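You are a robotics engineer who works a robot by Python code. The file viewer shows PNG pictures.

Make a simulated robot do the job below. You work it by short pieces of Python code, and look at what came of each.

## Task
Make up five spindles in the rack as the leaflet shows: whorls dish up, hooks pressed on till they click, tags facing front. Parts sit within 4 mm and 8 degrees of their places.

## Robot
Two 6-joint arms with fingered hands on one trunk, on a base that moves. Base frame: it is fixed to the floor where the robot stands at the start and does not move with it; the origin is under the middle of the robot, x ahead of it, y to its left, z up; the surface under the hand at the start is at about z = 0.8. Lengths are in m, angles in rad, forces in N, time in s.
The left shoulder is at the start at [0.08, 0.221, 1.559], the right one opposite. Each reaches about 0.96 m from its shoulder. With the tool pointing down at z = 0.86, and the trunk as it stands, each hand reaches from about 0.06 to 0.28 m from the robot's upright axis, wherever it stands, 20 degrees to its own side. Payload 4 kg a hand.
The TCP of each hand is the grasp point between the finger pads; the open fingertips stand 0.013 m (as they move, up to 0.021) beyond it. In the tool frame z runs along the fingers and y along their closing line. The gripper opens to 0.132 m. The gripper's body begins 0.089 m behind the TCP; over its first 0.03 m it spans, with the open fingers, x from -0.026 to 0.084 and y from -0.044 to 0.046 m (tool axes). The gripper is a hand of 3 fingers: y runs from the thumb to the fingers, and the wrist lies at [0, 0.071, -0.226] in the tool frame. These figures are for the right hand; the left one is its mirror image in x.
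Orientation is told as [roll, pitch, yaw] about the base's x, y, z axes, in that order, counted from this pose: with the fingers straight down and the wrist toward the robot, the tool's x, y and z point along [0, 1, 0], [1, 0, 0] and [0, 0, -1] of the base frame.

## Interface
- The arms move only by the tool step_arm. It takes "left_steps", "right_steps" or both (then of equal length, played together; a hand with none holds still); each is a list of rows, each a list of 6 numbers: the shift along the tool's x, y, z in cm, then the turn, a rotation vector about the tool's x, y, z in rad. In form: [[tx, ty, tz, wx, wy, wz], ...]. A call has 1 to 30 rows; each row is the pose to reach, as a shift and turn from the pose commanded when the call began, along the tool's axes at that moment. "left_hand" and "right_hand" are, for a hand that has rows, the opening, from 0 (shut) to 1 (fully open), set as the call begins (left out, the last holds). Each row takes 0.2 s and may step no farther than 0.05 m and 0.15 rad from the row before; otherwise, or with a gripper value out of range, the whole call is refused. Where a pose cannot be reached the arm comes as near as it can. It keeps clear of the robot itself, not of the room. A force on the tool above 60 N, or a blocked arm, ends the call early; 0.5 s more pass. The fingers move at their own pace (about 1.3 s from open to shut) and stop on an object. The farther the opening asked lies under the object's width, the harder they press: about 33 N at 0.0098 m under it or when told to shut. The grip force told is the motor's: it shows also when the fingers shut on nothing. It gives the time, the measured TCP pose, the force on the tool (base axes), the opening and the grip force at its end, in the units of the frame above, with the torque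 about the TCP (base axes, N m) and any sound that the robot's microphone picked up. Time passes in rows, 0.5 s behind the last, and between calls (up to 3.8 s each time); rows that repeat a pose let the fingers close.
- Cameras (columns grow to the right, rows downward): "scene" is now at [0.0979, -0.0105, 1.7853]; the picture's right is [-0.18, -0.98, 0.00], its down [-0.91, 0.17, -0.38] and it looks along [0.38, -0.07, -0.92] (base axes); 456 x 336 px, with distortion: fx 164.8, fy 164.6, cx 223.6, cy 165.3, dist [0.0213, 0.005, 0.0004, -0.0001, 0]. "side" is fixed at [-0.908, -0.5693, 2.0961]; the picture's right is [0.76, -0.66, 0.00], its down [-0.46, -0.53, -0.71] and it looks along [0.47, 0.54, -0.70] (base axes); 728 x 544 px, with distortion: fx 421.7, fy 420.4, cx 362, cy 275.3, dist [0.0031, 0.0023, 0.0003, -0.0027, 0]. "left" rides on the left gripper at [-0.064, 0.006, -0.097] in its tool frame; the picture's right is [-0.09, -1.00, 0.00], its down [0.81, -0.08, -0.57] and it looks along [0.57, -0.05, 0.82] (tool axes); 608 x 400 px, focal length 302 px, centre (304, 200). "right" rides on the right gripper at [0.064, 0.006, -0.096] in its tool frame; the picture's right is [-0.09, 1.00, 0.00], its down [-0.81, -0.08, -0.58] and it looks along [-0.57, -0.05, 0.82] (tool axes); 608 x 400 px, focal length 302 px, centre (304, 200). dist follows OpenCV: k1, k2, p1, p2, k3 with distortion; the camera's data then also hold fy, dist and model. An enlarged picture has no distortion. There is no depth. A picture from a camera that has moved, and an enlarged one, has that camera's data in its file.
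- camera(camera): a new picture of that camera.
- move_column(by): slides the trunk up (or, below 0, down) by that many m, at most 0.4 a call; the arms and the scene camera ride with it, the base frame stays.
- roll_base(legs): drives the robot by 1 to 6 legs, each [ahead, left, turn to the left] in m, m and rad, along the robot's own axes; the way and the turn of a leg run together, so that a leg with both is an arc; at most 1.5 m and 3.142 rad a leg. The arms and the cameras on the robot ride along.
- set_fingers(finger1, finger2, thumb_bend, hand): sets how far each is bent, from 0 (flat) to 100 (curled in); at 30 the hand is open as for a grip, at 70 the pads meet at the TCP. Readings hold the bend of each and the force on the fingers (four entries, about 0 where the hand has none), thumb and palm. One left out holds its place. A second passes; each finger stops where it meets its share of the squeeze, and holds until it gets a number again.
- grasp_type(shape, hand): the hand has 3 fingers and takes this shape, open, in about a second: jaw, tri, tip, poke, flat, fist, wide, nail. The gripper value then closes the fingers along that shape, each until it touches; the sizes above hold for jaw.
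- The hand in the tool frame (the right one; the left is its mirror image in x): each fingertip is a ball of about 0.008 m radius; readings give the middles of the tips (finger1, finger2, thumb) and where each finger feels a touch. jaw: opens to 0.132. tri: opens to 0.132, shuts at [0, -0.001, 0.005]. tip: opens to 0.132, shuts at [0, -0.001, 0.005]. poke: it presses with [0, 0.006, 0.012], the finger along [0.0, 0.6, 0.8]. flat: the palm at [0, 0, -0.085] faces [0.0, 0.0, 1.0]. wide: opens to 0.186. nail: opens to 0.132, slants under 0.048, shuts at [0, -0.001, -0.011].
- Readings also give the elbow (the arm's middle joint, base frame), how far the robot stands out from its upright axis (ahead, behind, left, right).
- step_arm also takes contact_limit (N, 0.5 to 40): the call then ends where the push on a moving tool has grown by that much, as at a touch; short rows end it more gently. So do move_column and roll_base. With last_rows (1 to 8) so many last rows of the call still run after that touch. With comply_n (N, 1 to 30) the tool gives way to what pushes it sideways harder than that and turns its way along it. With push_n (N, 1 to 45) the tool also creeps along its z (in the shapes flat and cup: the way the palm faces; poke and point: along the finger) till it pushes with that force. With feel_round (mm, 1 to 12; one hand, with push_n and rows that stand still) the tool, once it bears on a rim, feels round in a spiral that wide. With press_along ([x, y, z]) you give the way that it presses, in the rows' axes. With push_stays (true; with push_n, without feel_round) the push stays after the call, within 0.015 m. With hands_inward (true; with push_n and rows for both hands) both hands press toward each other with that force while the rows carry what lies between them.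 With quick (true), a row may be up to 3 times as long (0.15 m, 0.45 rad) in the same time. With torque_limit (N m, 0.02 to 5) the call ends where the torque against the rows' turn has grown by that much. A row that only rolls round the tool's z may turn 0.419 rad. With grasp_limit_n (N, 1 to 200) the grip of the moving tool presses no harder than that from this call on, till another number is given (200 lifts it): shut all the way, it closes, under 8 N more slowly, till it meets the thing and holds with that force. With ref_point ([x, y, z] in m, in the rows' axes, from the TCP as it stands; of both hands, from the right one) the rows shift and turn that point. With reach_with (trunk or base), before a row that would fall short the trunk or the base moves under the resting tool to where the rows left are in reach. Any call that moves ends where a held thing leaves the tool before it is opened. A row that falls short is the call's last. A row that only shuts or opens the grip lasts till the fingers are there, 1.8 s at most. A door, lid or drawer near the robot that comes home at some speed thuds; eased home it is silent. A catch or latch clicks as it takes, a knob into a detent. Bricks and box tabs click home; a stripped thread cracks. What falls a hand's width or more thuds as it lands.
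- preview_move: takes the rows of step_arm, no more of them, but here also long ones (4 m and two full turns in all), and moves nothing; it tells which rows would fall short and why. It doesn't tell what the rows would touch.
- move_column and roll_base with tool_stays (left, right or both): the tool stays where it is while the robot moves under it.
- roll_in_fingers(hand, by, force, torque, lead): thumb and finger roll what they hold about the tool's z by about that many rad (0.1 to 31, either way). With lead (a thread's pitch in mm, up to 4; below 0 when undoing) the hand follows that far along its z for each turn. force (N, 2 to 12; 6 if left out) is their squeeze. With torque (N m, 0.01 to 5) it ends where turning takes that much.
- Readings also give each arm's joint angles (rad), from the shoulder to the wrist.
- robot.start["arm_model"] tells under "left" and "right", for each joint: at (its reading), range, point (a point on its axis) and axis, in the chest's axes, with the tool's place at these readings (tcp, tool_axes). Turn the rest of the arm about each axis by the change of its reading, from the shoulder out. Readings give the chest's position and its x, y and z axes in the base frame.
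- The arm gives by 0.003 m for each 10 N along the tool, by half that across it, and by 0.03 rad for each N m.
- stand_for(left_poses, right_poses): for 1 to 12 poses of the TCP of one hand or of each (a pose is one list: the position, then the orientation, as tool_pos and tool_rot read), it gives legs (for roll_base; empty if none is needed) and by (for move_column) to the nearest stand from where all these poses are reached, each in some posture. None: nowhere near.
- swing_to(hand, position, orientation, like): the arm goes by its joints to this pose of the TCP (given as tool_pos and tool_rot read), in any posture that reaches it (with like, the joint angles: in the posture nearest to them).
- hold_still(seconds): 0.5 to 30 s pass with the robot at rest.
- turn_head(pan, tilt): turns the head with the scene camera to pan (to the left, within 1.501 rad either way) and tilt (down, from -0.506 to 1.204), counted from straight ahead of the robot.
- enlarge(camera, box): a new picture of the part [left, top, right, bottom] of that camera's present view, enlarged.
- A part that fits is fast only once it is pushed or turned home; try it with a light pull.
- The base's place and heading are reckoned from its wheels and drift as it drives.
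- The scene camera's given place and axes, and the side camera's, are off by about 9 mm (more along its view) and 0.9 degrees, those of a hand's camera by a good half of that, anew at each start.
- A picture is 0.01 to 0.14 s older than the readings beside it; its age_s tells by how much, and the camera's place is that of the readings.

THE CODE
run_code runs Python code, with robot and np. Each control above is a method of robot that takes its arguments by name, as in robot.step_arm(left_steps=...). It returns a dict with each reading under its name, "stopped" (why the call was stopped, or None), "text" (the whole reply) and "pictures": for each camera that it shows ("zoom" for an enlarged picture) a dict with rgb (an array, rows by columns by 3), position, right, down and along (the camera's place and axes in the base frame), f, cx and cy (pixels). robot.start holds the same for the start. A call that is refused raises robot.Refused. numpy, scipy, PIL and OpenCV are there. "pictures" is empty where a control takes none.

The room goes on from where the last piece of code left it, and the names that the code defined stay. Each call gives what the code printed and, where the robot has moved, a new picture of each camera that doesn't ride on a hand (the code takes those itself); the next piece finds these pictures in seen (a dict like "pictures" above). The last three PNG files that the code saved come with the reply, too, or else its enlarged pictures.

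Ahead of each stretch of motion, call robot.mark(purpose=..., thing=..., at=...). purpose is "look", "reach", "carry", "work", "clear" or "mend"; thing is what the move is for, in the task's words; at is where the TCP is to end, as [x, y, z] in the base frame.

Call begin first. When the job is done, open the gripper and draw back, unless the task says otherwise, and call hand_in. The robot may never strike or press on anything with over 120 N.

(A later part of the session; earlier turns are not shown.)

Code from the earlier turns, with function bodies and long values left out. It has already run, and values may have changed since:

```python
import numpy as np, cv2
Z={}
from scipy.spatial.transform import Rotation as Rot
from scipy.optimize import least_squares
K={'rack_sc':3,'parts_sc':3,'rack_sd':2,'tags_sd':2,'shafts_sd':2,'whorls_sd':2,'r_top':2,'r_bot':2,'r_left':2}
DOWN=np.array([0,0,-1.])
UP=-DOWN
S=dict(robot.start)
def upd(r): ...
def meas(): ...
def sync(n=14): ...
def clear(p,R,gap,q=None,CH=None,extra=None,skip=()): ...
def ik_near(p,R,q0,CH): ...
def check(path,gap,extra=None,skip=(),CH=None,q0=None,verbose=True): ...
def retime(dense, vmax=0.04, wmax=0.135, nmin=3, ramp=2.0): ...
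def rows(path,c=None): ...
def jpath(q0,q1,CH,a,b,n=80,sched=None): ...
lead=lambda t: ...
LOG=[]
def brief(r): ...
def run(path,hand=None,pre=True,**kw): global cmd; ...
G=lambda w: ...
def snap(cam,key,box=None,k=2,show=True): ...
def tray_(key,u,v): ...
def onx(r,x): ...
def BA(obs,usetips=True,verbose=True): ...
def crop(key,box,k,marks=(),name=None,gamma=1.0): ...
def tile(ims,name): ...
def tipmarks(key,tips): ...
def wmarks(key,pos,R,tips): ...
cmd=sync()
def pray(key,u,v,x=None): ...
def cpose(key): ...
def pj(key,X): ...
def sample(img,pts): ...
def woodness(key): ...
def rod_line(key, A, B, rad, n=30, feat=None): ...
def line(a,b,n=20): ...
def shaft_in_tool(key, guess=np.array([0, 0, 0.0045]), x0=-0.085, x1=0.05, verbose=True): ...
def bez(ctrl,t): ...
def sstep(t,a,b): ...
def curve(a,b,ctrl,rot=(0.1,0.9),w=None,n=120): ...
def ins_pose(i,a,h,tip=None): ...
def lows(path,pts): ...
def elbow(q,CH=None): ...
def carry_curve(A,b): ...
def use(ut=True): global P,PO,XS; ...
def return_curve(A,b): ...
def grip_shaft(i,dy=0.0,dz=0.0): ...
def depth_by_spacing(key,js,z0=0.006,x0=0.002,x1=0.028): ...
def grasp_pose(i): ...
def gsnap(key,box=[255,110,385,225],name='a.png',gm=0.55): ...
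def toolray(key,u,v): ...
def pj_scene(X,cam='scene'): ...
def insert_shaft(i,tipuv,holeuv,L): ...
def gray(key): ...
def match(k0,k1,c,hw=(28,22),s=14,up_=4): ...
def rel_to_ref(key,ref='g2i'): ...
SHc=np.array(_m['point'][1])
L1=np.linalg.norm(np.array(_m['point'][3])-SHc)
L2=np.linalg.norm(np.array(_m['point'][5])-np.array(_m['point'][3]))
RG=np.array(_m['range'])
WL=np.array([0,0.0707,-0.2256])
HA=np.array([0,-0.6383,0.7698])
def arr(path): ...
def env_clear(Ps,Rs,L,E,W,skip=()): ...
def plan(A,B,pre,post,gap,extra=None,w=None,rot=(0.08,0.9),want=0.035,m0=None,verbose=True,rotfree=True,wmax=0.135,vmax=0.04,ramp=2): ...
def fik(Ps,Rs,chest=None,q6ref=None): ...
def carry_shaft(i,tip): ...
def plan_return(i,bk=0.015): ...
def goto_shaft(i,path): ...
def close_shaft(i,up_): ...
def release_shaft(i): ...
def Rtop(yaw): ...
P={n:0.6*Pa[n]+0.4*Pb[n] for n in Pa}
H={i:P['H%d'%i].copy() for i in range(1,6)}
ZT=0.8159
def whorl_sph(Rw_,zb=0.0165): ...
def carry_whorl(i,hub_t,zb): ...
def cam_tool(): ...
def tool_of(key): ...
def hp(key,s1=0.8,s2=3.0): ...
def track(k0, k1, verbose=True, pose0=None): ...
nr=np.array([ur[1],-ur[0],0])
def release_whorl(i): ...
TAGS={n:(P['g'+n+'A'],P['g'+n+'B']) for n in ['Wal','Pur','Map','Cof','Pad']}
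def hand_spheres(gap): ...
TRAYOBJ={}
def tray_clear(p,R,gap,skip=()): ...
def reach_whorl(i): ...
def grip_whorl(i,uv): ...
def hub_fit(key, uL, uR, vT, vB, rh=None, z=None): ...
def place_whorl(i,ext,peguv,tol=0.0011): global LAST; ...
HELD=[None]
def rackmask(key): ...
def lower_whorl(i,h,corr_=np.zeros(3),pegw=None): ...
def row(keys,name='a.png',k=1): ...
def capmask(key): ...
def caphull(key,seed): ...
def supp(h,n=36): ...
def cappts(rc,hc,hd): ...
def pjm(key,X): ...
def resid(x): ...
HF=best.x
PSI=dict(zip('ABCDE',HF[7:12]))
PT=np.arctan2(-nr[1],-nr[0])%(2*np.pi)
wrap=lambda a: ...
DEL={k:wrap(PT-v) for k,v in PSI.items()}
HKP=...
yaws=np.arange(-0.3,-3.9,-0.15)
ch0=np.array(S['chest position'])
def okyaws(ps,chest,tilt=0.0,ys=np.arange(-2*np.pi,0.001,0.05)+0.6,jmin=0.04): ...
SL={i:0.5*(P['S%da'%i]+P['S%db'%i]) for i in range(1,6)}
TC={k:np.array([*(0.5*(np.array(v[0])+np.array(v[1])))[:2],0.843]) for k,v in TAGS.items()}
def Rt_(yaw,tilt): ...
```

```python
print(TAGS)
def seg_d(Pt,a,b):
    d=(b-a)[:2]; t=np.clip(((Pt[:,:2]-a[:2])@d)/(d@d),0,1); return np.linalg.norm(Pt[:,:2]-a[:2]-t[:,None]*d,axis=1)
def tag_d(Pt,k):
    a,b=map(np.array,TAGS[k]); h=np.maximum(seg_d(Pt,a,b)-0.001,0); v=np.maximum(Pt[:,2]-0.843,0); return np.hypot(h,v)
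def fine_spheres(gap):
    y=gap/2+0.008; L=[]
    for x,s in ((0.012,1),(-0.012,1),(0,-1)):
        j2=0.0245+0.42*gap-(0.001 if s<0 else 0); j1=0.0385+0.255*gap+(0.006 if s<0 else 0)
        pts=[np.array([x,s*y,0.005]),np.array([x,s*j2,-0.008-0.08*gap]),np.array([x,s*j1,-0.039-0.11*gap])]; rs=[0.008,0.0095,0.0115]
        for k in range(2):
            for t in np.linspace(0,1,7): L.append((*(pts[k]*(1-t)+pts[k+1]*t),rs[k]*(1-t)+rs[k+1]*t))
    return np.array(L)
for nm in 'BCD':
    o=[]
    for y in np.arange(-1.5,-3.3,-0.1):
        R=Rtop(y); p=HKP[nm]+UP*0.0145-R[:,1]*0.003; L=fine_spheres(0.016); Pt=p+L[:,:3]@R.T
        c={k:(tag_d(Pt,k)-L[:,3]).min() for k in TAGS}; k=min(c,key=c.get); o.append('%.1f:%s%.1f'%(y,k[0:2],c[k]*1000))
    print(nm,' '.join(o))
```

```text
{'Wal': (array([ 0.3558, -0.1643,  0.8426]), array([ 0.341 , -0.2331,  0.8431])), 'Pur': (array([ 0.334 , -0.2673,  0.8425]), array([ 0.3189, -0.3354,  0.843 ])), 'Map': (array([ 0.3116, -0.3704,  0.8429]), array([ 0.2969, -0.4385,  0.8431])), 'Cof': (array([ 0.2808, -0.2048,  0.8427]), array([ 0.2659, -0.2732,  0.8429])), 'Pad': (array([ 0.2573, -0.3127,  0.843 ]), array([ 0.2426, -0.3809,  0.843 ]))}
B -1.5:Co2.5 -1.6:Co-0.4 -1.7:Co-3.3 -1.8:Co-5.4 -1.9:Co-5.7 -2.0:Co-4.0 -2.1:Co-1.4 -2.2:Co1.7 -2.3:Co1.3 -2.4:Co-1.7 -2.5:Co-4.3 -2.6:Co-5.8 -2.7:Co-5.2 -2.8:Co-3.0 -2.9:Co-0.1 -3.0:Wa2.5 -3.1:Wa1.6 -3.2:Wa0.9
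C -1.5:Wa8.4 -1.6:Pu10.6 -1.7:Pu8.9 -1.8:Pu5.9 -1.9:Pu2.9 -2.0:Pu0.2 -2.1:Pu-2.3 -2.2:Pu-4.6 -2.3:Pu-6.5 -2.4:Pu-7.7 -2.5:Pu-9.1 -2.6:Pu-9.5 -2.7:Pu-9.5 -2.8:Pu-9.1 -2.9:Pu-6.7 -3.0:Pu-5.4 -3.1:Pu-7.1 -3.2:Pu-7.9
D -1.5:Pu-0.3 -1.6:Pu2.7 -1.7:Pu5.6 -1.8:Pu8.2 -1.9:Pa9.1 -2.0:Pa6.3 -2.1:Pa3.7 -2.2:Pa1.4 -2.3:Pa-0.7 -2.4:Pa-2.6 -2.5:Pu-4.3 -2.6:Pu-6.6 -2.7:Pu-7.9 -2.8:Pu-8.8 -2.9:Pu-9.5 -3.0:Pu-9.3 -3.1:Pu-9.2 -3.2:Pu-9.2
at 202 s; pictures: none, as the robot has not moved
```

```python
D=[]
for r,c in LOG:
    if 'right_fingertips' in r and r['right_finger_gap']<0.035:
        D.append((r['right_finger_gap'],r['right_grip_force'],*np.array(r['right_fingertips']).ravel(),*r['right_bend'][:3]) )
D=np.array(D); np.set_printoptions(linewidth=200)
for d in D[np.argsort(D[:,0])]: print(np.round(d[0]*1000,1),d[1],np.round(d[2:11]*1000,1),d[11:])
print(G(0.0132))
```

```text
0.1 14.5 [ 12.    3.9   5.3 -12.1   3.8   5.1   0.1  -5.3   3. ] [71. 72. 71.]
2.4 5.0 [ 12.2  10.5   6.3 -12.2   8.6   5.1   0.5 -10.7   3.9] [69. 69. 69.]
2.6 4.6 [ 12.4   9.6   5.9 -11.9  11.5   5.3  -0.2  -9.5   3.5] [69. 69. 70.]
2.6 4.8 [ 12.4   9.6   5.9 -11.9  11.5   5.3  -0.2  -9.5   3.5] [69. 69. 70.]
2.8 5.2 [ 12.4   9.6   5.9 -11.9  11.5   5.3  -0.2  -9.5   3.5] [69. 69. 70.]
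2.9 5.1 [ 11.7  10.4   5.4 -12.2   8.6   5.1   0.5 -10.7   3.9] [69. 69. 69.]
2.9 4.6 [ 11.7  10.4   5.4 -12.2   8.6   5.1   0.5 -10.7   3.9] [69. 69. 69.]
3.0 0.1 [ 12.    8.5   5.1 -12.   10.5   4.6   0.1 -10.4   3.7] [69. 69. 69.]
3.2 4.6 [ 12.3  10.5   5.  -12.   10.4   4.9  -1.   -9.9   3.6] [69. 69. 69.]
3.3 6.1 [ 12.2   4.2   3.  -11.5   4.4   2.8   0.7  -5.6   0.6] [72. 72. 76.]
3.5 4.9 [ 12.2  10.5   6.3 -12.    9.8   6.    0.5 -10.7   3.9] [69. 69. 69.]
3.5 4.8 [ 12.3  10.5   5.  -12.   10.4   4.9   0.1 -10.9   3.9] [69. 68. 69.]
4.0 4.8 [ 12.3  10.5   5.  -12.   10.4   4.9   0.1 -10.9   3.9] [69. 68. 69.]
4.7 4.3 [ 11.8   9.5   4.6 -12.2   9.8   4.9   0.  -11.    4.2] [69. 69. 68.]
5.1 5.5 [ 12.3   9.7   6.  -11.6   9.1   4.7   0.1 -11.4   3.4] [69. 69. 68.]
5.3 15.1 [ 11.9   9.1   4.9 -11.9   9.3   4.4  -0.3 -10.2   3.8] [70. 70. 68.]
5.6 5.0 [ 11.2   9.    4.6 -11.6   9.1   4.7   0.1 -11.4   3.4] [69. 69. 68.]
5.7 4.7 [ 11.2   9.    4.6 -11.6   9.1   4.7  -0.6 -10.4   2. ] [69. 69. 68.]
5.8 14.5 [ 11.9   9.1   4.9 -11.9   9.3   4.4  -0.3 -10.2   3.8] [69. 69. 68.]
11.7 0.1 [ 12.   13.5   5.6 -12.   12.9   4.5  -1.  -15.2   3.8] [66. 67. 66.]
14.8 0.0 [ 12.2  14.9   5.4 -12.9  15.9   5.4  -0.3 -15.7   4.7] [66. 65. 65.]
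15.6 0.1 [ 11.9  15.9   5.3 -11.5  16.6   4.7  -0.8 -17.6   5.6] [65. 65. 65.]
15.6 0.0 [ 11.9  15.9   5.3 -11.5  16.6   4.7  -0.8 -17.6   5.6] [65. 65. 65.]
15.6 0.1 [ 11.9  15.9   5.3 -11.5  16.6   4.7  -0.8 -17.6   5.6] [65. 65. 65.]
16.3 0.0 [ 12.1  17.1   5.8 -12.2  17.1   5.5  -0.2 -18.5   4.5] [65. 64. 65.]
16.3 0.2 [ 12.1  17.1   5.8 -12.2  17.1   5.5  -0.2 -18.5   4.5] [65. 64. 65.]
16.3 0.0 [ 12.1  17.1   5.8 -12.2  17.1   5.5  -0.2 -18.5   4.5] [65. 64. 65.]
17.4 0.0 [ 11.3  15.7   5.9 -12.5  17.1   4.6   0.3 -17.3   3.5] [65. 65. 64.]
17.4 0.1 [ 11.3  15.7   5.9 -12.5  17.1   4.6   0.3 -17.3   3.5] [65. 65. 64.]
17.5 0.1 [ 11.3  15.7   5.9 -12.5  17.1   4.6   0.3 -17.3   3.5] [65. 65. 64.]
18.2 0.1 [ 11.8  16.8   5.2 -12.3  17.    5.5   0.  -17.8   3.8] [65. 65. 64.]
18.2 0.0 [ 11.8  16.8   5.2 -12.3  17.    5.5   0.  -17.8   3.8] [65. 65. 64.]
18.3 0.1 [ 12.1  15.9   5.  -12.2  17.2   5.3  -0.1 -18.    3.8] [65. 65. 64.]
18.4 0.0 [ 12.1  15.9   5.  -12.2  17.2   5.3  -0.1 -18.    3.8] [65. 65. 64.]
18.4 0.1 [ 11.6  16.7   5.2 -11.5  16.8   5.1   0.5 -17.6   4. ] [65. 65. 64.]
18.6 0.0 [ 12.1  15.9   5.  -12.2  17.2   5.3  -0.1 -18.    3.8] [65. 65. 64.]
0.09999999999999999
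at 202 s; pictures: none, as the robot has not moved
```

```python
TILT=-0.06
def Rh(yaw): return Rt_(yaw,TILT)
RC_,HC_,HD_=HF[:3]
HPICK={'E':-1.25,'A':-1.6,'B':-2.25,'D':-1.87,'C':-1.87}; HPEG={'E':5,'A':4,'B':3,'D':2,'C':1}
YC=0.0033
def boxat(key,X,w=100,h=66):
    u,v=pj(key,X); u=np.clip(u,w/2,608-w/2); v=np.clip(v,h/2,400-h/2); return [u-w/2,v-h/2,u+w/2,v+h/2]
def reach_hook(nm,gap=0.016):
    A=cmd; y=HPICK[nm]; V=Rtop(y); R=Rh(y); gp=HKP[nm]+UP*0.013-V[:,1]*YC; b0=(gp+UP*0.035,R)
    path=plan(A,b0,[A[0]+UP*0.02] if A[0][2]<1.1 else [],[b0[0]+UP*0.07],gap,rot=(0.05,0.88),want=0.04,vmax=0.045)
    robot.mark(purpose='reach',thing='hook',at=list(map(float,gp)))
    run(path,hand=G(gap)); key='ha'+nm; snap('right',key,k=2,show=False)
    snap('right',key+'z',boxat(key,HKP[nm]+UP*0.014,110,72),k=2,show=False)
    crop(key,(0,0,608,400),2,[],key+'.png',gamma=0.7); crop(key+'z',(0,0,608,400),2,[],key+'z.png',gamma=0.7)
del TRAYOBJ['wh5']
release_whorl(5); HELD[0]=0
robot.mark(purpose='clear',thing='purpleheart whorl',at=list(map(float,cmd[0]+UP*0.14)))
r=upd(robot.move_column(by=0.14)); print(r['text'][:600]); print(S['chest position'],S['trunk travel left (down, up)'])
print(cmd[0],meas()[0])
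```

```text
t=204.0 stopped: None pos [ 0.4659 -0.0537  1.0321] d(mm) [ 0.4 -1.3  0.3] dR [ 0.003  0.001 -0.003] F [-0.4, 0.5, -0.2] T [0.02, 0.02, -0.01] gap 0.0634 grip 0.1
    ["right joints allow a turn about the tool's z of: [0.349, -0.698]"]
clock: 206.3
left_tool_pos: [0.5684, 0.5386, 0.9629]
left_tool_rot: [-0.002, 0.002, 0.0]
left_force: [0.0, -0.4, -0.1]
left_wrist_torque: [0.01, -0.01, -0.02]
left_finger_gap: 0.1321
left_grip_force: 0.1
left_shape: jaw
left_bend: [30.0, 30.0, 30.0]
left_finger forces: [0.0, 0.1, 0.0, 0.0, 0.0, 0.0]
left_fingertips: [[-0.012, 0.0734, 0.0044], [0.0122, 0.0747, 0.0041], [-0.0003, -0.0753, 0.0038]]
left_joint angles: [0.309, 0.667, 0.0, 0.66, -0.216, -1.991, -0.33]
left_elbow: [0.329, 0.4395, 1.3074]
right_tool_pos: [0.4665, -0.0526, 1.1712]
right_tool_rot: [-0.005, -0.001, -2.503]
right_force: [
[0.0046, 0.1405, 1.5798] [-0.833, 0.007]
[ 0.4655 -0.0524  1.0318] [ 0.4665 -0.0526  1.1712]
at 206 s; pictures: scene, side
```

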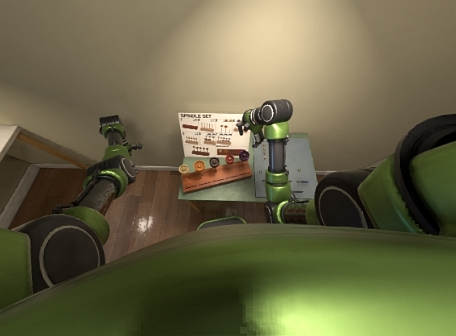

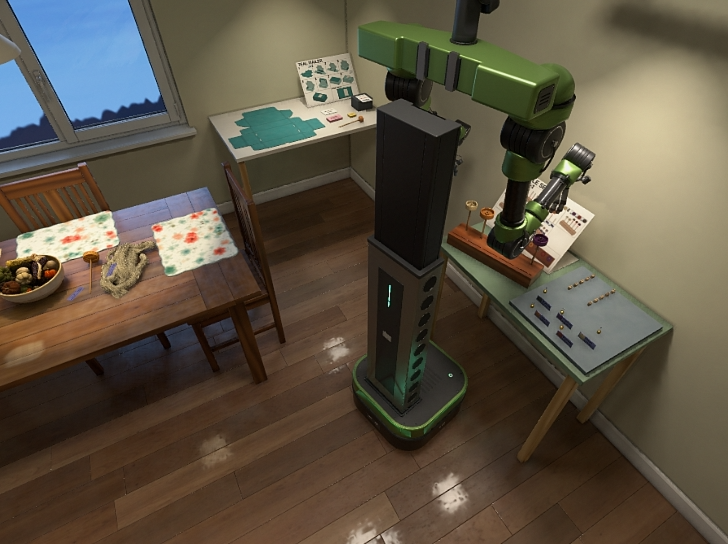

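```python
sy=sync(14); print(sy[0],cmd[0]+UP*0.14, Rot.from_matrix(cmd[1].T@sy[1]).as_rotvec())
cmd=(cmd[0]+UP*0.14,cmd[1])
c=pj_scene(H[3]+UP*0.1); print(c)
snap('scene','rk_c3',[c[0]-42,c[1]-58,c[0]+50,c[1]+26],k=3)
snap('right','top5',k=2)
```

```text
[ 0.4659 -0.0529  1.1717] [ 0.4655 -0.0524  1.1718] [-0.0001  0.0002  0.0001]
[215.108  165.1745]
at 206 s; pictures: scene, side, rk_c3.png, top5.png
```

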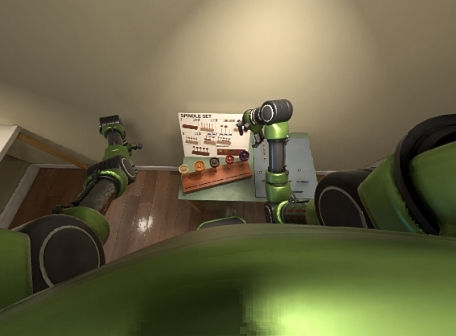

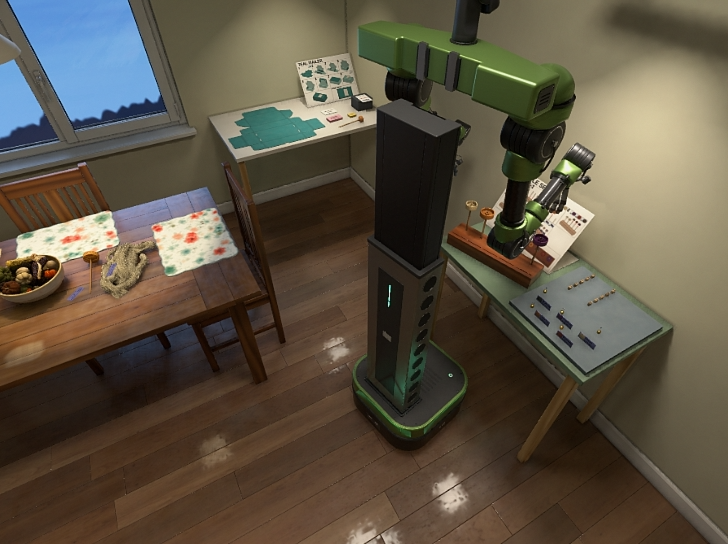

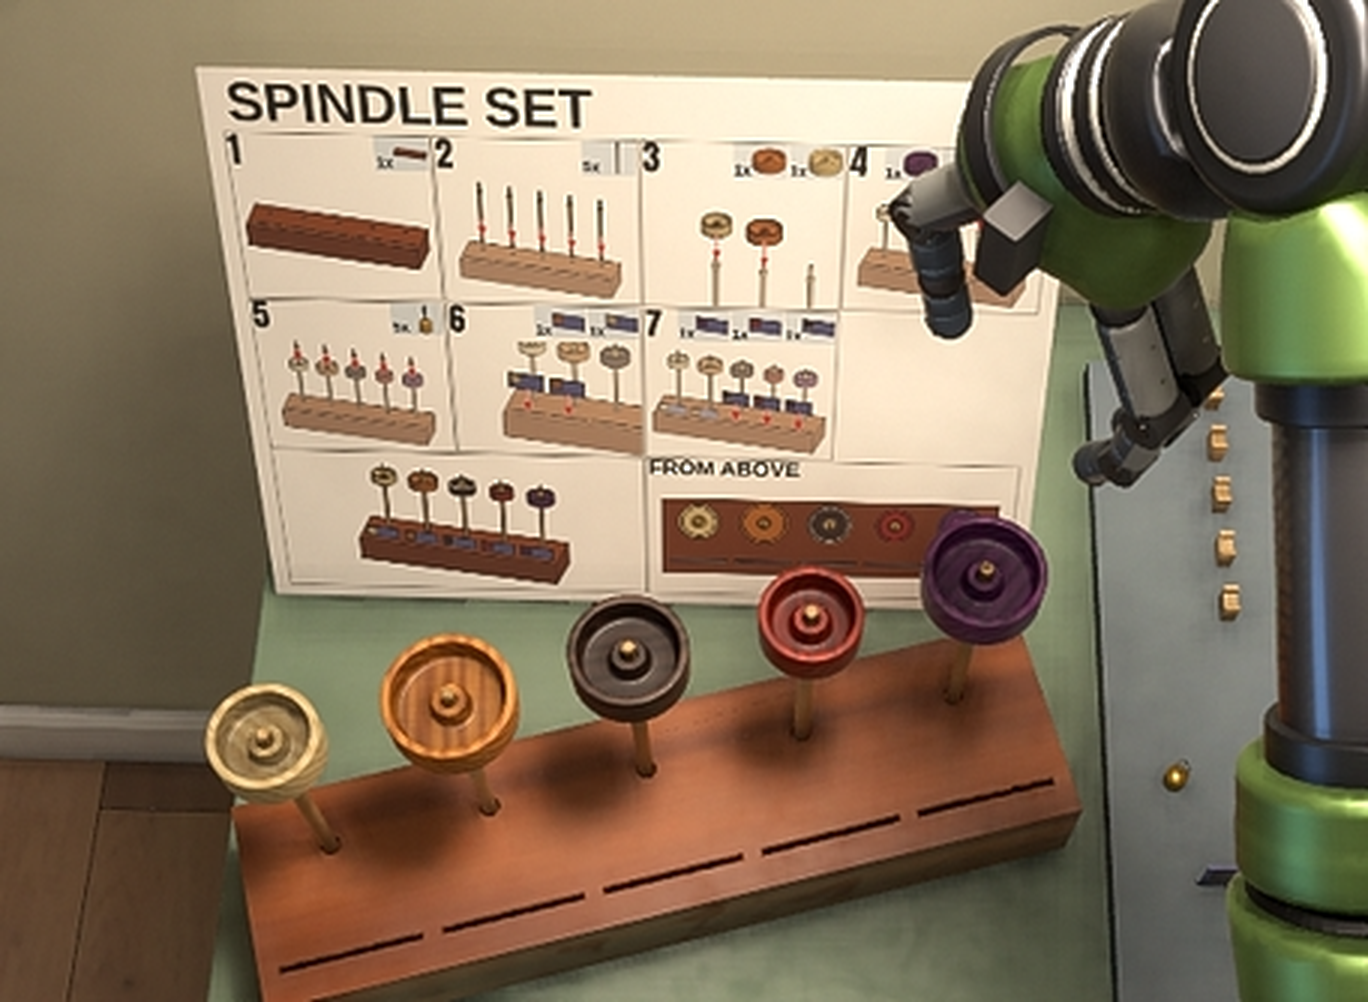

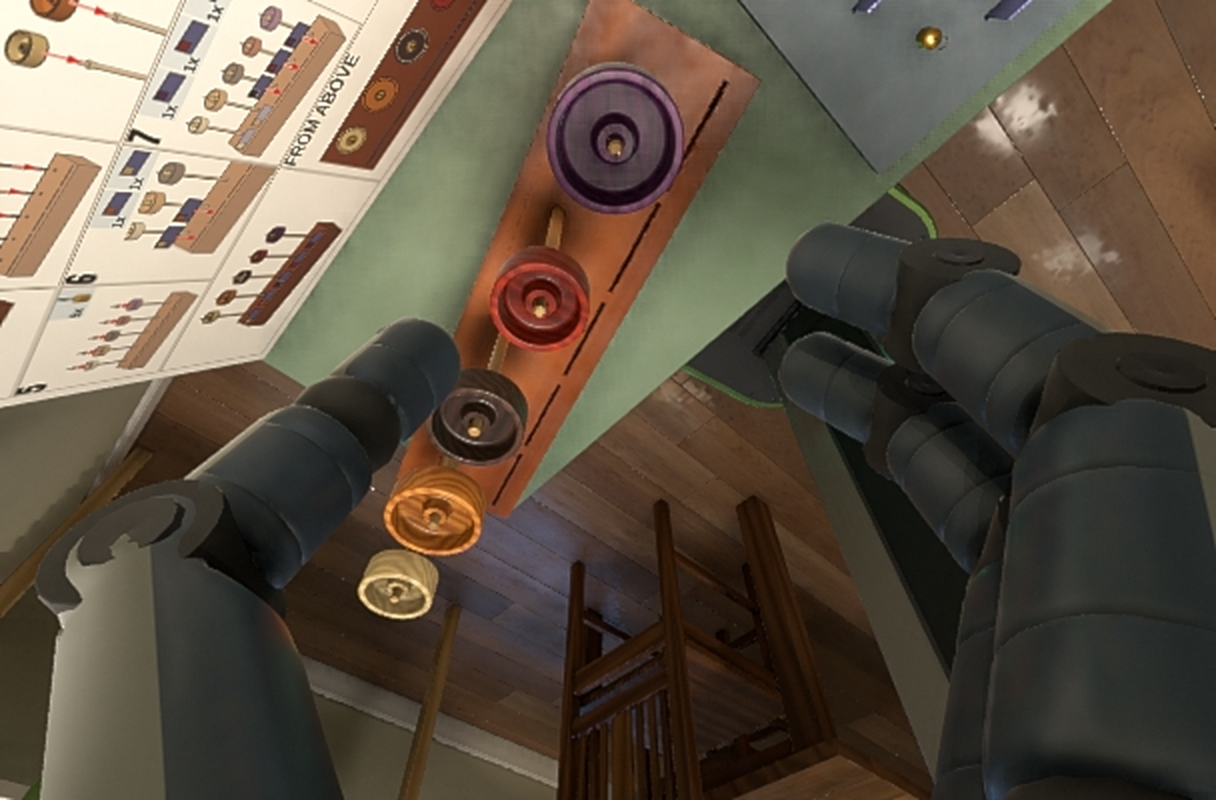

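```python
reach_hook('E')
```

```text
rows 16 elbow 0.119 jm 0.11 dq 0.19 qend [ 0.87  0.44 -0.    0.74  0.22 -1.77  0.35] {'trayparts': 0.034}
t=210.5 stopped: None pos [ 0.3808 -0.4104  0.8648] d(mm) [ 0.2 -1.5  0.9] dR [0.001 0.    0.001] F [0.4, -0.7, -0.3] T [-0.03, 0.02, -0.01] gap 0.0157 grip 0.0
    ["right joints allow a turn about the tool's z of: [2.618, -3.491]"]
at 211 s; pictures: scene, side, haE.png, haEz.png
```

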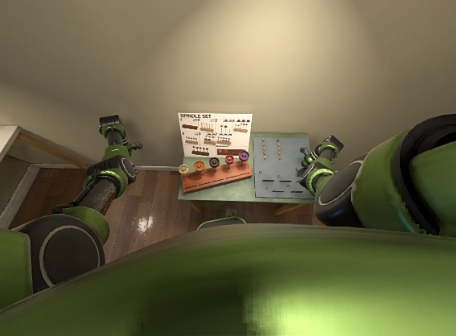

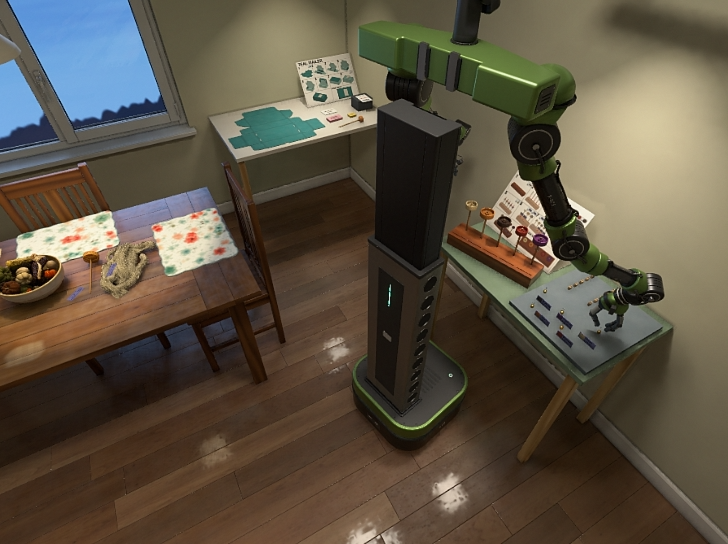

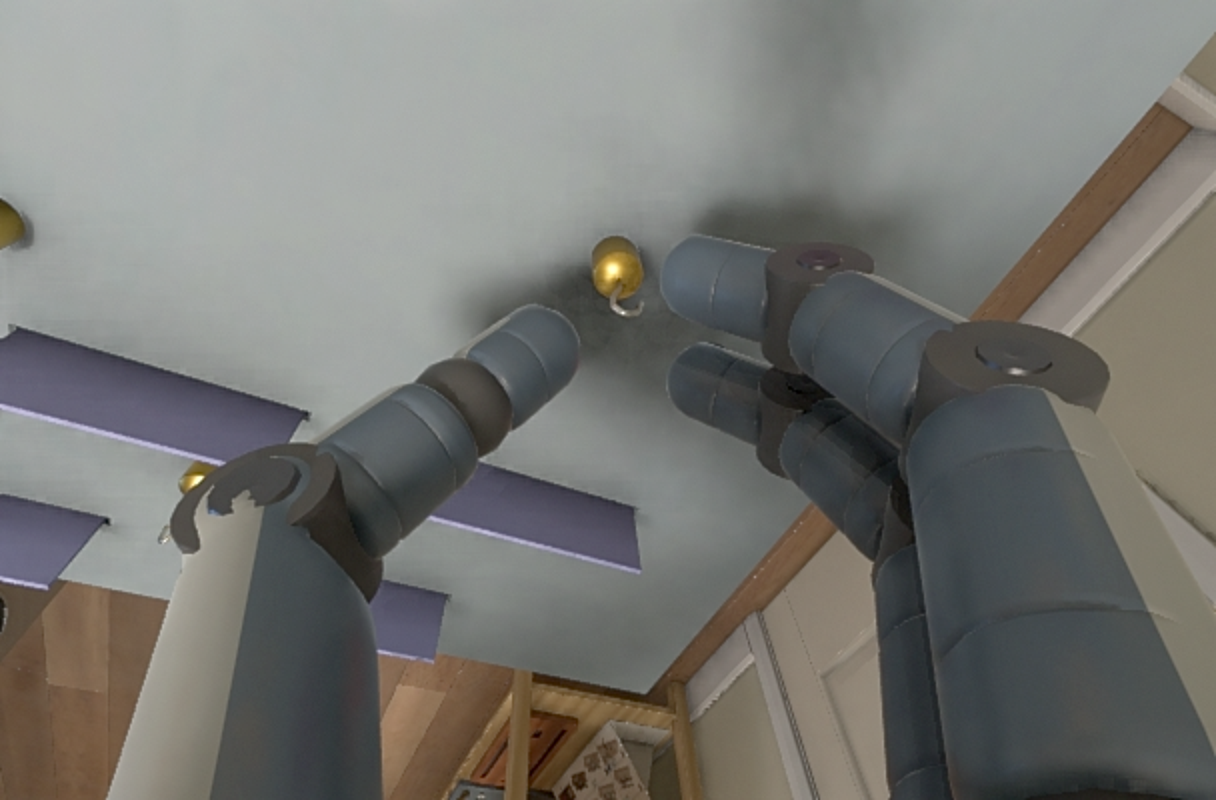

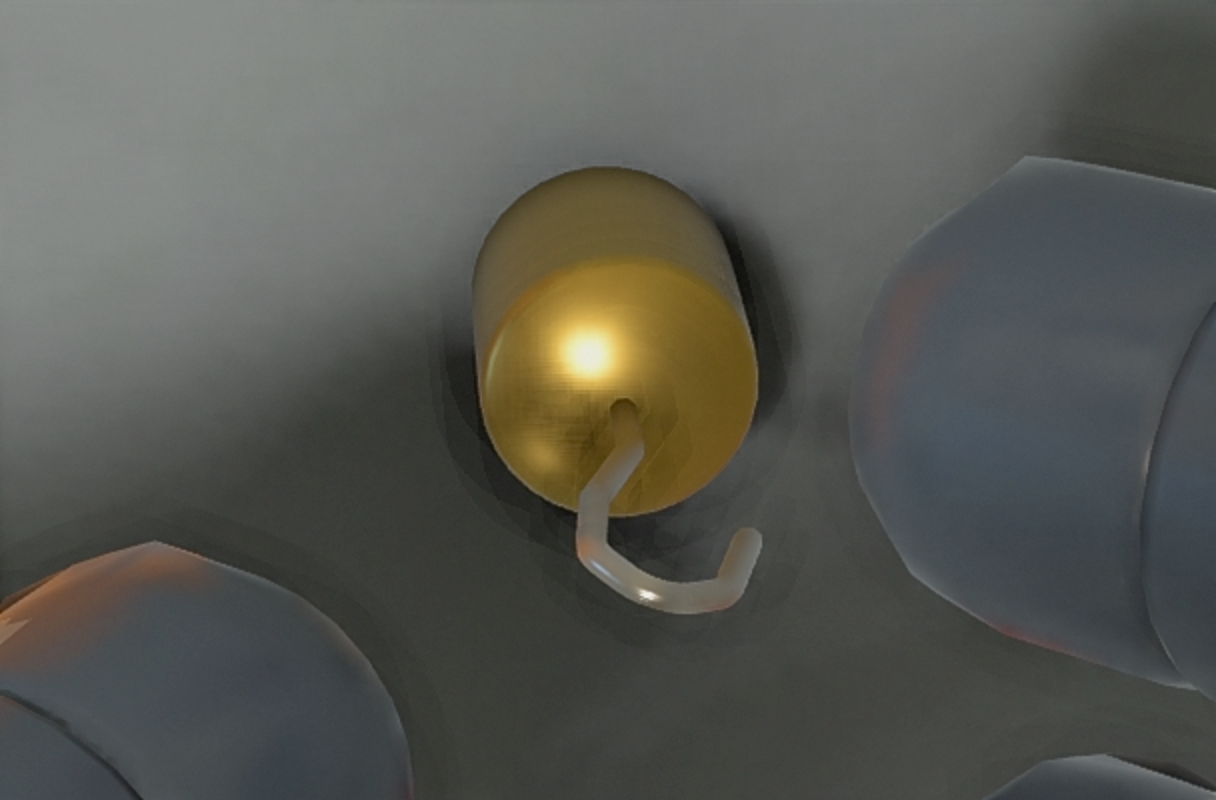

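```python
def pjt(key,X):
    o,Rc=cam_tool(); p=Z[key]; q=(np.atleast_2d(X)-o)@Rc; return np.stack([p['f']*q[:,0]/q[:,2]+p['cx'],p['f']*q[:,1]/q[:,2]+p['cy']],1)*K[key]
TR_,TZ_,AR_,AZ_=HF[3:7]
def cap_fit(key,ext=None,base=None,tip=None,z=None,Rw=None):
    # cap's bottom middle relative to the TCP, in base axes (cap upright)
    Rw=Z[key]['cmd'][1] if Rw is None else Rw; pts=cappts(RC_,HC_,HD_)
    def res(x):
        c=np.array([x[0],x[1],x[2] if z is None else z]); out=[]
        if ext is not None:
            uv=pjt(key,(c+pts)@Rw); m=[uv[:,0].min(),uv[:,0].max(),uv[:,1].min(),uv[:,1].max()]; out+=[m[j]-ext[j] for j in range(4) if ext[j] is not None]
        if base is not None: out+=list(pjt(key,(c+UP*(HC_+HD_))@Rw)[0]-base)
        if tip is not None: out+=list(pjt(key,(c+TR_*np.array([np.cos(x[3]),np.sin(x[3]),0])+UP*TZ_)@Rw)[0]-tip)
        return np.array(out+[1e-3*x[2],1e-6*x[3]])
    s=min((least_squares(res,[0,0,-0.03,a],x_scale=[1e-3,1e-3,1e-3,0.1]) for a in (0,2,4)),key=lambda s:s.cost)
    c=s.x[:3].copy()
    if z is not None: c[2]=z
    return c,s.x[3]%(2*np.pi),np.round(s.fun[:-2],1)
V=Rtop(HPICK['E'])
for z in (None,ZT-0.5*(cmd[0][2]+meas()[0][2])):
    c,ps,e=cap_fit('haEz',(472,758,166,517),(623,410),(748,540),z=z); print(c,V.T@c,ps,PSI['E'],e)
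```

```text
[ 0.0012 -0.0016 -0.0477] [0.0006 0.0019 0.0477] 4.629224251278114 4.6659863426393295 [-0.  -1.5 -0.3 -1.   0.1  0.8  1.3  0.5]
[ 0.0008 -0.0017 -0.0484] [0.0002 0.0019 0.0484] 4.621685818787335 4.6659863426393295 [ 1.1 -2.   0.9 -1.9  0.4  0.6  0.5  0.2]
at 211 s; pictures: none, as the robot has not moved
```

```python
def down_hook(nm,c,depth=0.0115,lim=2):
    A=cmd; V=Rtop(HPICK[nm]); err=meas()[0]-A[0]; err[2]=0
    d=c-V[:,1]*YC; d[2]=0; tot=-c[2]-depth; path=[]
    for f,g in ((0.12,0.5),(0.3,1),(0.46,1),(0.6,1),(0.73,1),(0.84,1),(0.91,1),(0.96,1),(1,1)):
        path.append((A[0]+(d+0.4*err)*g+DOWN*tot*f,A[1]))
    r=run(path,contact_limit=lim); print('down',A[0][2]-cmd[0][2],'of',tot,r.get('right_touch'),S['right_finger forces']); return r
r=down_hook('E',np.array([0.001,-0.00165,-0.048]))
snap('right','hdE',[255,130,365,202],k=2,show=False); crop('hdE',(0,0,608,400),2,[],'hdE.png',gamma=0.6)
```

```text
t=212.7 stopped: stopped in row 8 (right hand): the force on the tool changed by as much as was asked; the commanded pose now lies on the row's line, as far along as the tool got pos [ 0.3826 -0.4087  0.8327] d(mm) [ 1.8  0.3 -0.9] dR [0.003 0.001 0.   ] F [0.4, 0.5, 2.4] T [0.03, 0.06, 0.0] gap 0.0157 grip 0.1
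    ["right joints allow a turn about the tool's z of: [2.618, -3.491]", "stopped in row 8 (right hand): the force on the tool changed by as much as was asked; the commanded pose now lies on the row's line, as far along as the tool got"]
down 0.030327188320362408 of 0.036500000000000005 [None, None, [0.0004, -0.0179, 0.0143]] [0.0, 0.1, 0.0, 0.0, 3.1, 0.1]
at 213 s; pictures: scene, side, hdE.png
```

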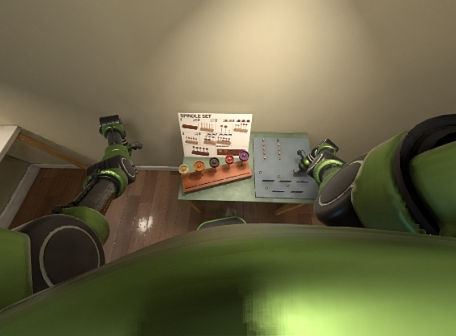

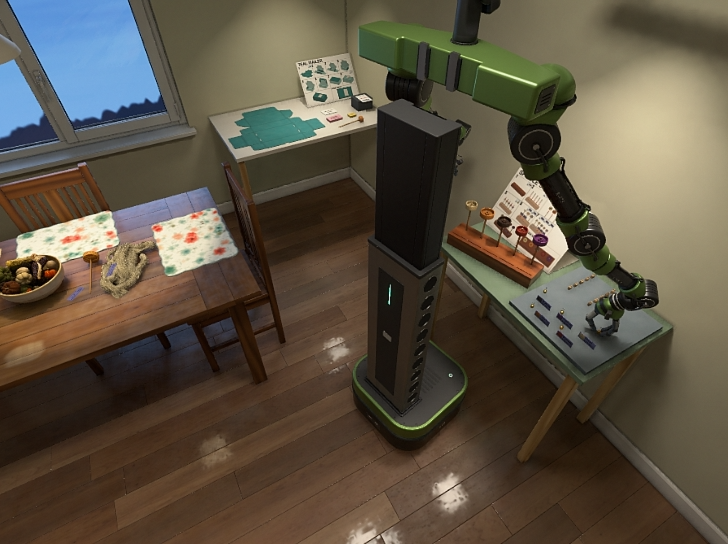

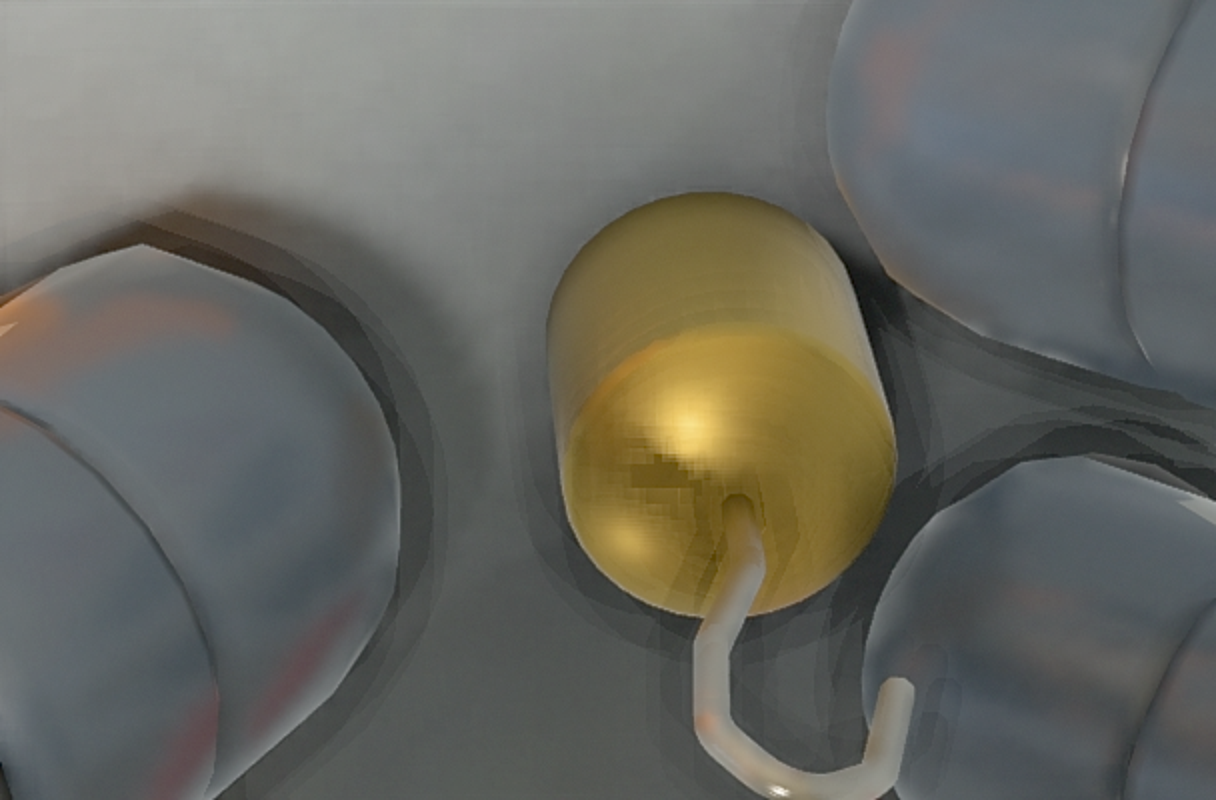

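```python
c,ps,e=cap_fit('hdE',(547,897,192,617),(738,506),(900,688)); print(c,V.T@c,ps,e)
print(S['right_fingertips'], [V.T@cmd[1]@np.array(t) for t in S['right_fingertips']])
print(cmd[0],meas()[0])
```

```text
[ 0.0001 -0.0045 -0.0172] [-0.0013  0.0043  0.0172] 4.644781055649626 [ 0.3 -1.3 -0.4 -1.1 -0.1  0.9  1.   0.4]
[[0.0123, 0.0159, 0.0046], [-0.0119, 0.0157, 0.0058], [0.0, -0.0161, 0.0039]] [array([0.0123, 0.0161, 0.0036]), array([-0.0119,  0.016 ,  0.0048]), array([ 0.    , -0.0158,  0.0049])]
[ 0.3808 -0.409   0.8336] [ 0.3826 -0.4087  0.8327]
at 213 s; pictures: none, as the robot has not moved
```

```python
A=cmd; tg=(A[0]+V[:,0]*(-0.0013)+V[:,1]*0.0007+DOWN*0.0002,A[1])
r=run([tg]*5,hand=G(0.002),grasp_limit_n=4.5)
print(S['right_fingertips'],S['right_finger forces'],r.get('right_touch'))
HB=[255,130,365,220]
snap('right','hgE',HB,k=2,show=False); crop('hgE',(0,0,608,400),2,[],'hgE.png',gamma=0.6)
```

```text
t=214.6 stopped: None pos [ 0.3797 -0.4092  0.8349] d(mm) [-0.1  0.8  1.5] dR [-0.    -0.002  0.   ] F [0.9, -0.7, 0.9] T [-0.02, -0.02, -0.04] gap 0.0001 grip 3.9
    ["right joints allow a turn about the tool's z of: [2.618, -3.491]"]
[[0.0121, 0.0071, 0.0058], [-0.0116, 0.0066, 0.0052], [-0.0001, -0.0086, 0.0042]] [4.1, 3.5, 0.0, 0.0, 4.5, 0.1] [[0.0058, 0.0055, 0.0074], [-0.0063, 0.0053, 0.0071], [-0.0005, -0.0007, 0.0061]]
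at 215 s; pictures: scene, side, hgE.png
```

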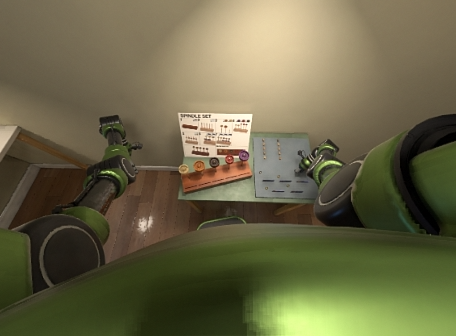

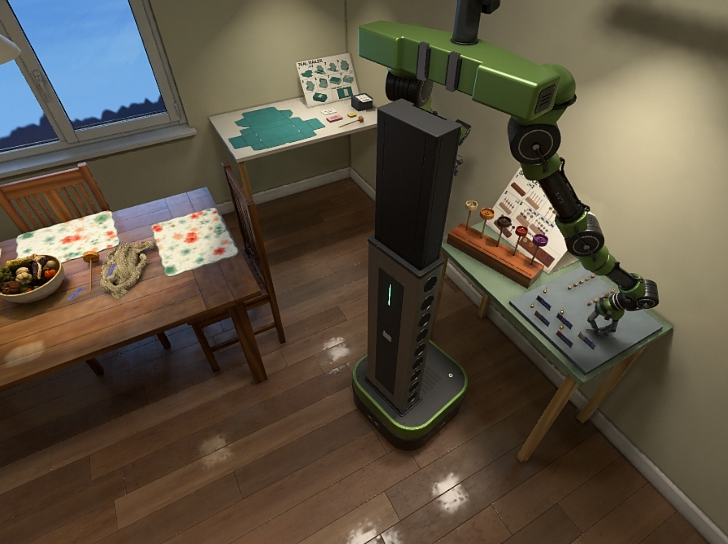

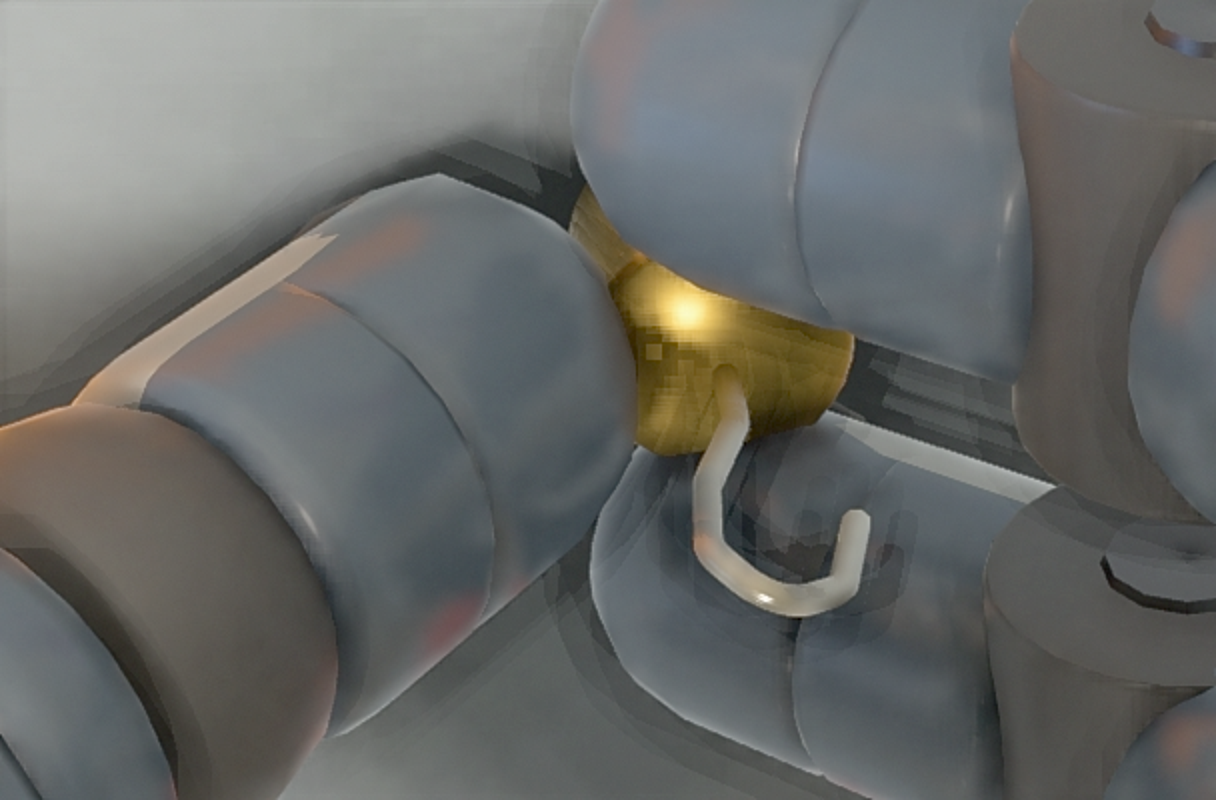

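```python
c,ps,e=cap_fit('hgE',(None,853,None,None),(727,378),(857,520),z=-0.018); print(c,V.T@c,ps,e)
c,ps,e=cap_fit('hgE',(569,853,None,None),(727,378),(857,520)); print(c,V.T@c,ps,e)
snap('right','hgE2',HB,k=2,show=False); crop('hgE2',(0,0,608,400),2,[(727/2,378/2,3,'lime'),(857/2,520/2,3,'lime')],'hgE2.png',gamma=0.6)
cs=pj_scene(HKP['E'],'side'); snap('side','hgEs',[cs[0]-22,cs[1]-22,cs[0]+22,cs[1]+11],k=1)
```

```text
[ 0.0012 -0.0049 -0.018 ] [-0.0004  0.005   0.018 ] 4.654076586022576 [-0.4 -0.9 -0.5  1.3  0.5]
[ 0.0015 -0.0047 -0.0175] [-0.0001  0.0049  0.0175] 4.662408116866117 [ 1.3 -0.7 -1.9 -0.6  1.3  0.5]
at 215 s; pictures: hgE2.png, hgEs.png
```

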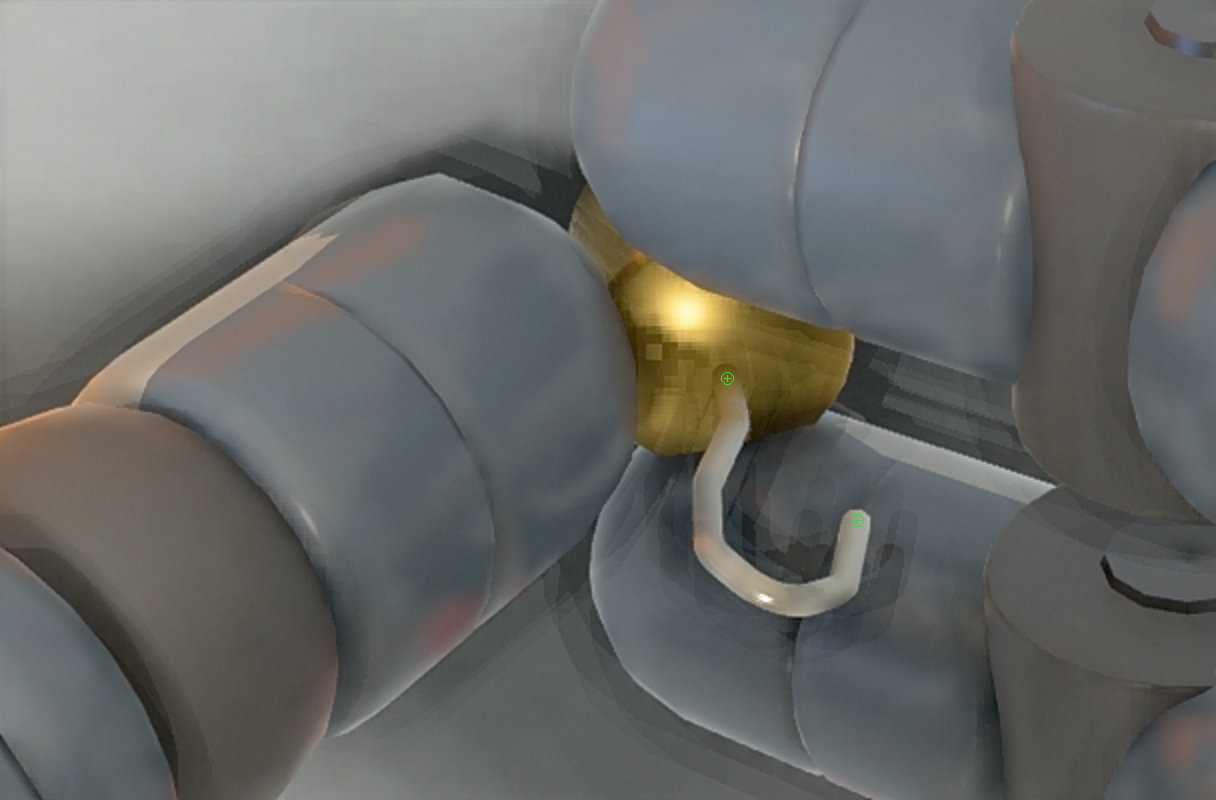

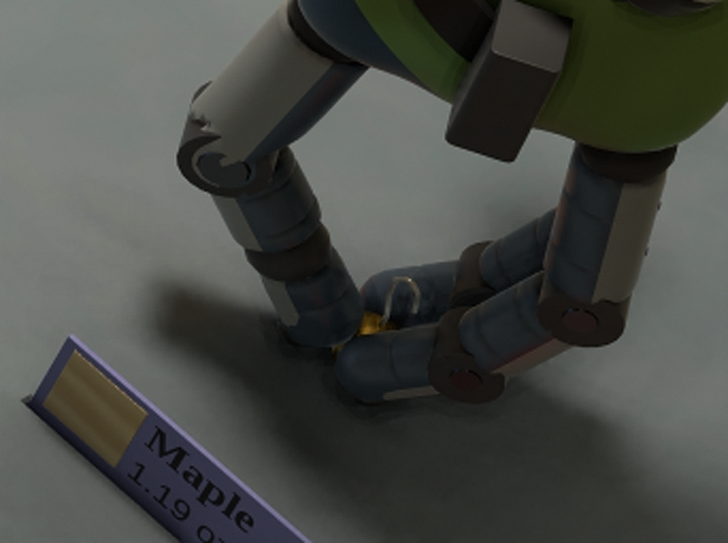

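```python
robot.mark(purpose='carry',thing='hook',at=list(map(float,H[5]*[1,1,0]+UP*1.0175)))
A=cmd
r=run([(A[0]+UP*z,A[1]) for z in (0.001,0.002,0.003,0.004,0.004)])
print(S['right_fingertips'],S['right_finger forces'],r.get('right_touch'))
snap('right','hgE3',HB,k=2,show=False); crop('hgE3',(0,0,608,400),2,[(727/2,378/2,3,'lime'),(857/2,520/2,3,'lime')],'hgE3.png',gamma=0.6)
```

```text
t=215.7 stopped: None pos [ 0.3789 -0.41    0.8375] d(mm) [-0.9  0.   0.1] dR [ 0.002 -0.     0.   ] F [-0.7, 0.2, -0.3] T [0.0, 0.05, -0.02] gap 0.0001 grip 4.5
    ["right joints allow a turn about the tool's z of: [2.618, -3.491]"]
[[0.0121, 0.0071, 0.0058], [-0.0116, 0.0066, 0.0052], [0.0004, -0.0068, 0.0043]] [3.5, 3.3, 0.1, 0.0, 4.0, 0.0] [[0.006, 0.0057, 0.0077], [-0.0057, 0.0049, 0.0075], [0.0, -0.001, 0.0051]]
at 216 s; pictures: scene, side, hgE3.png
```

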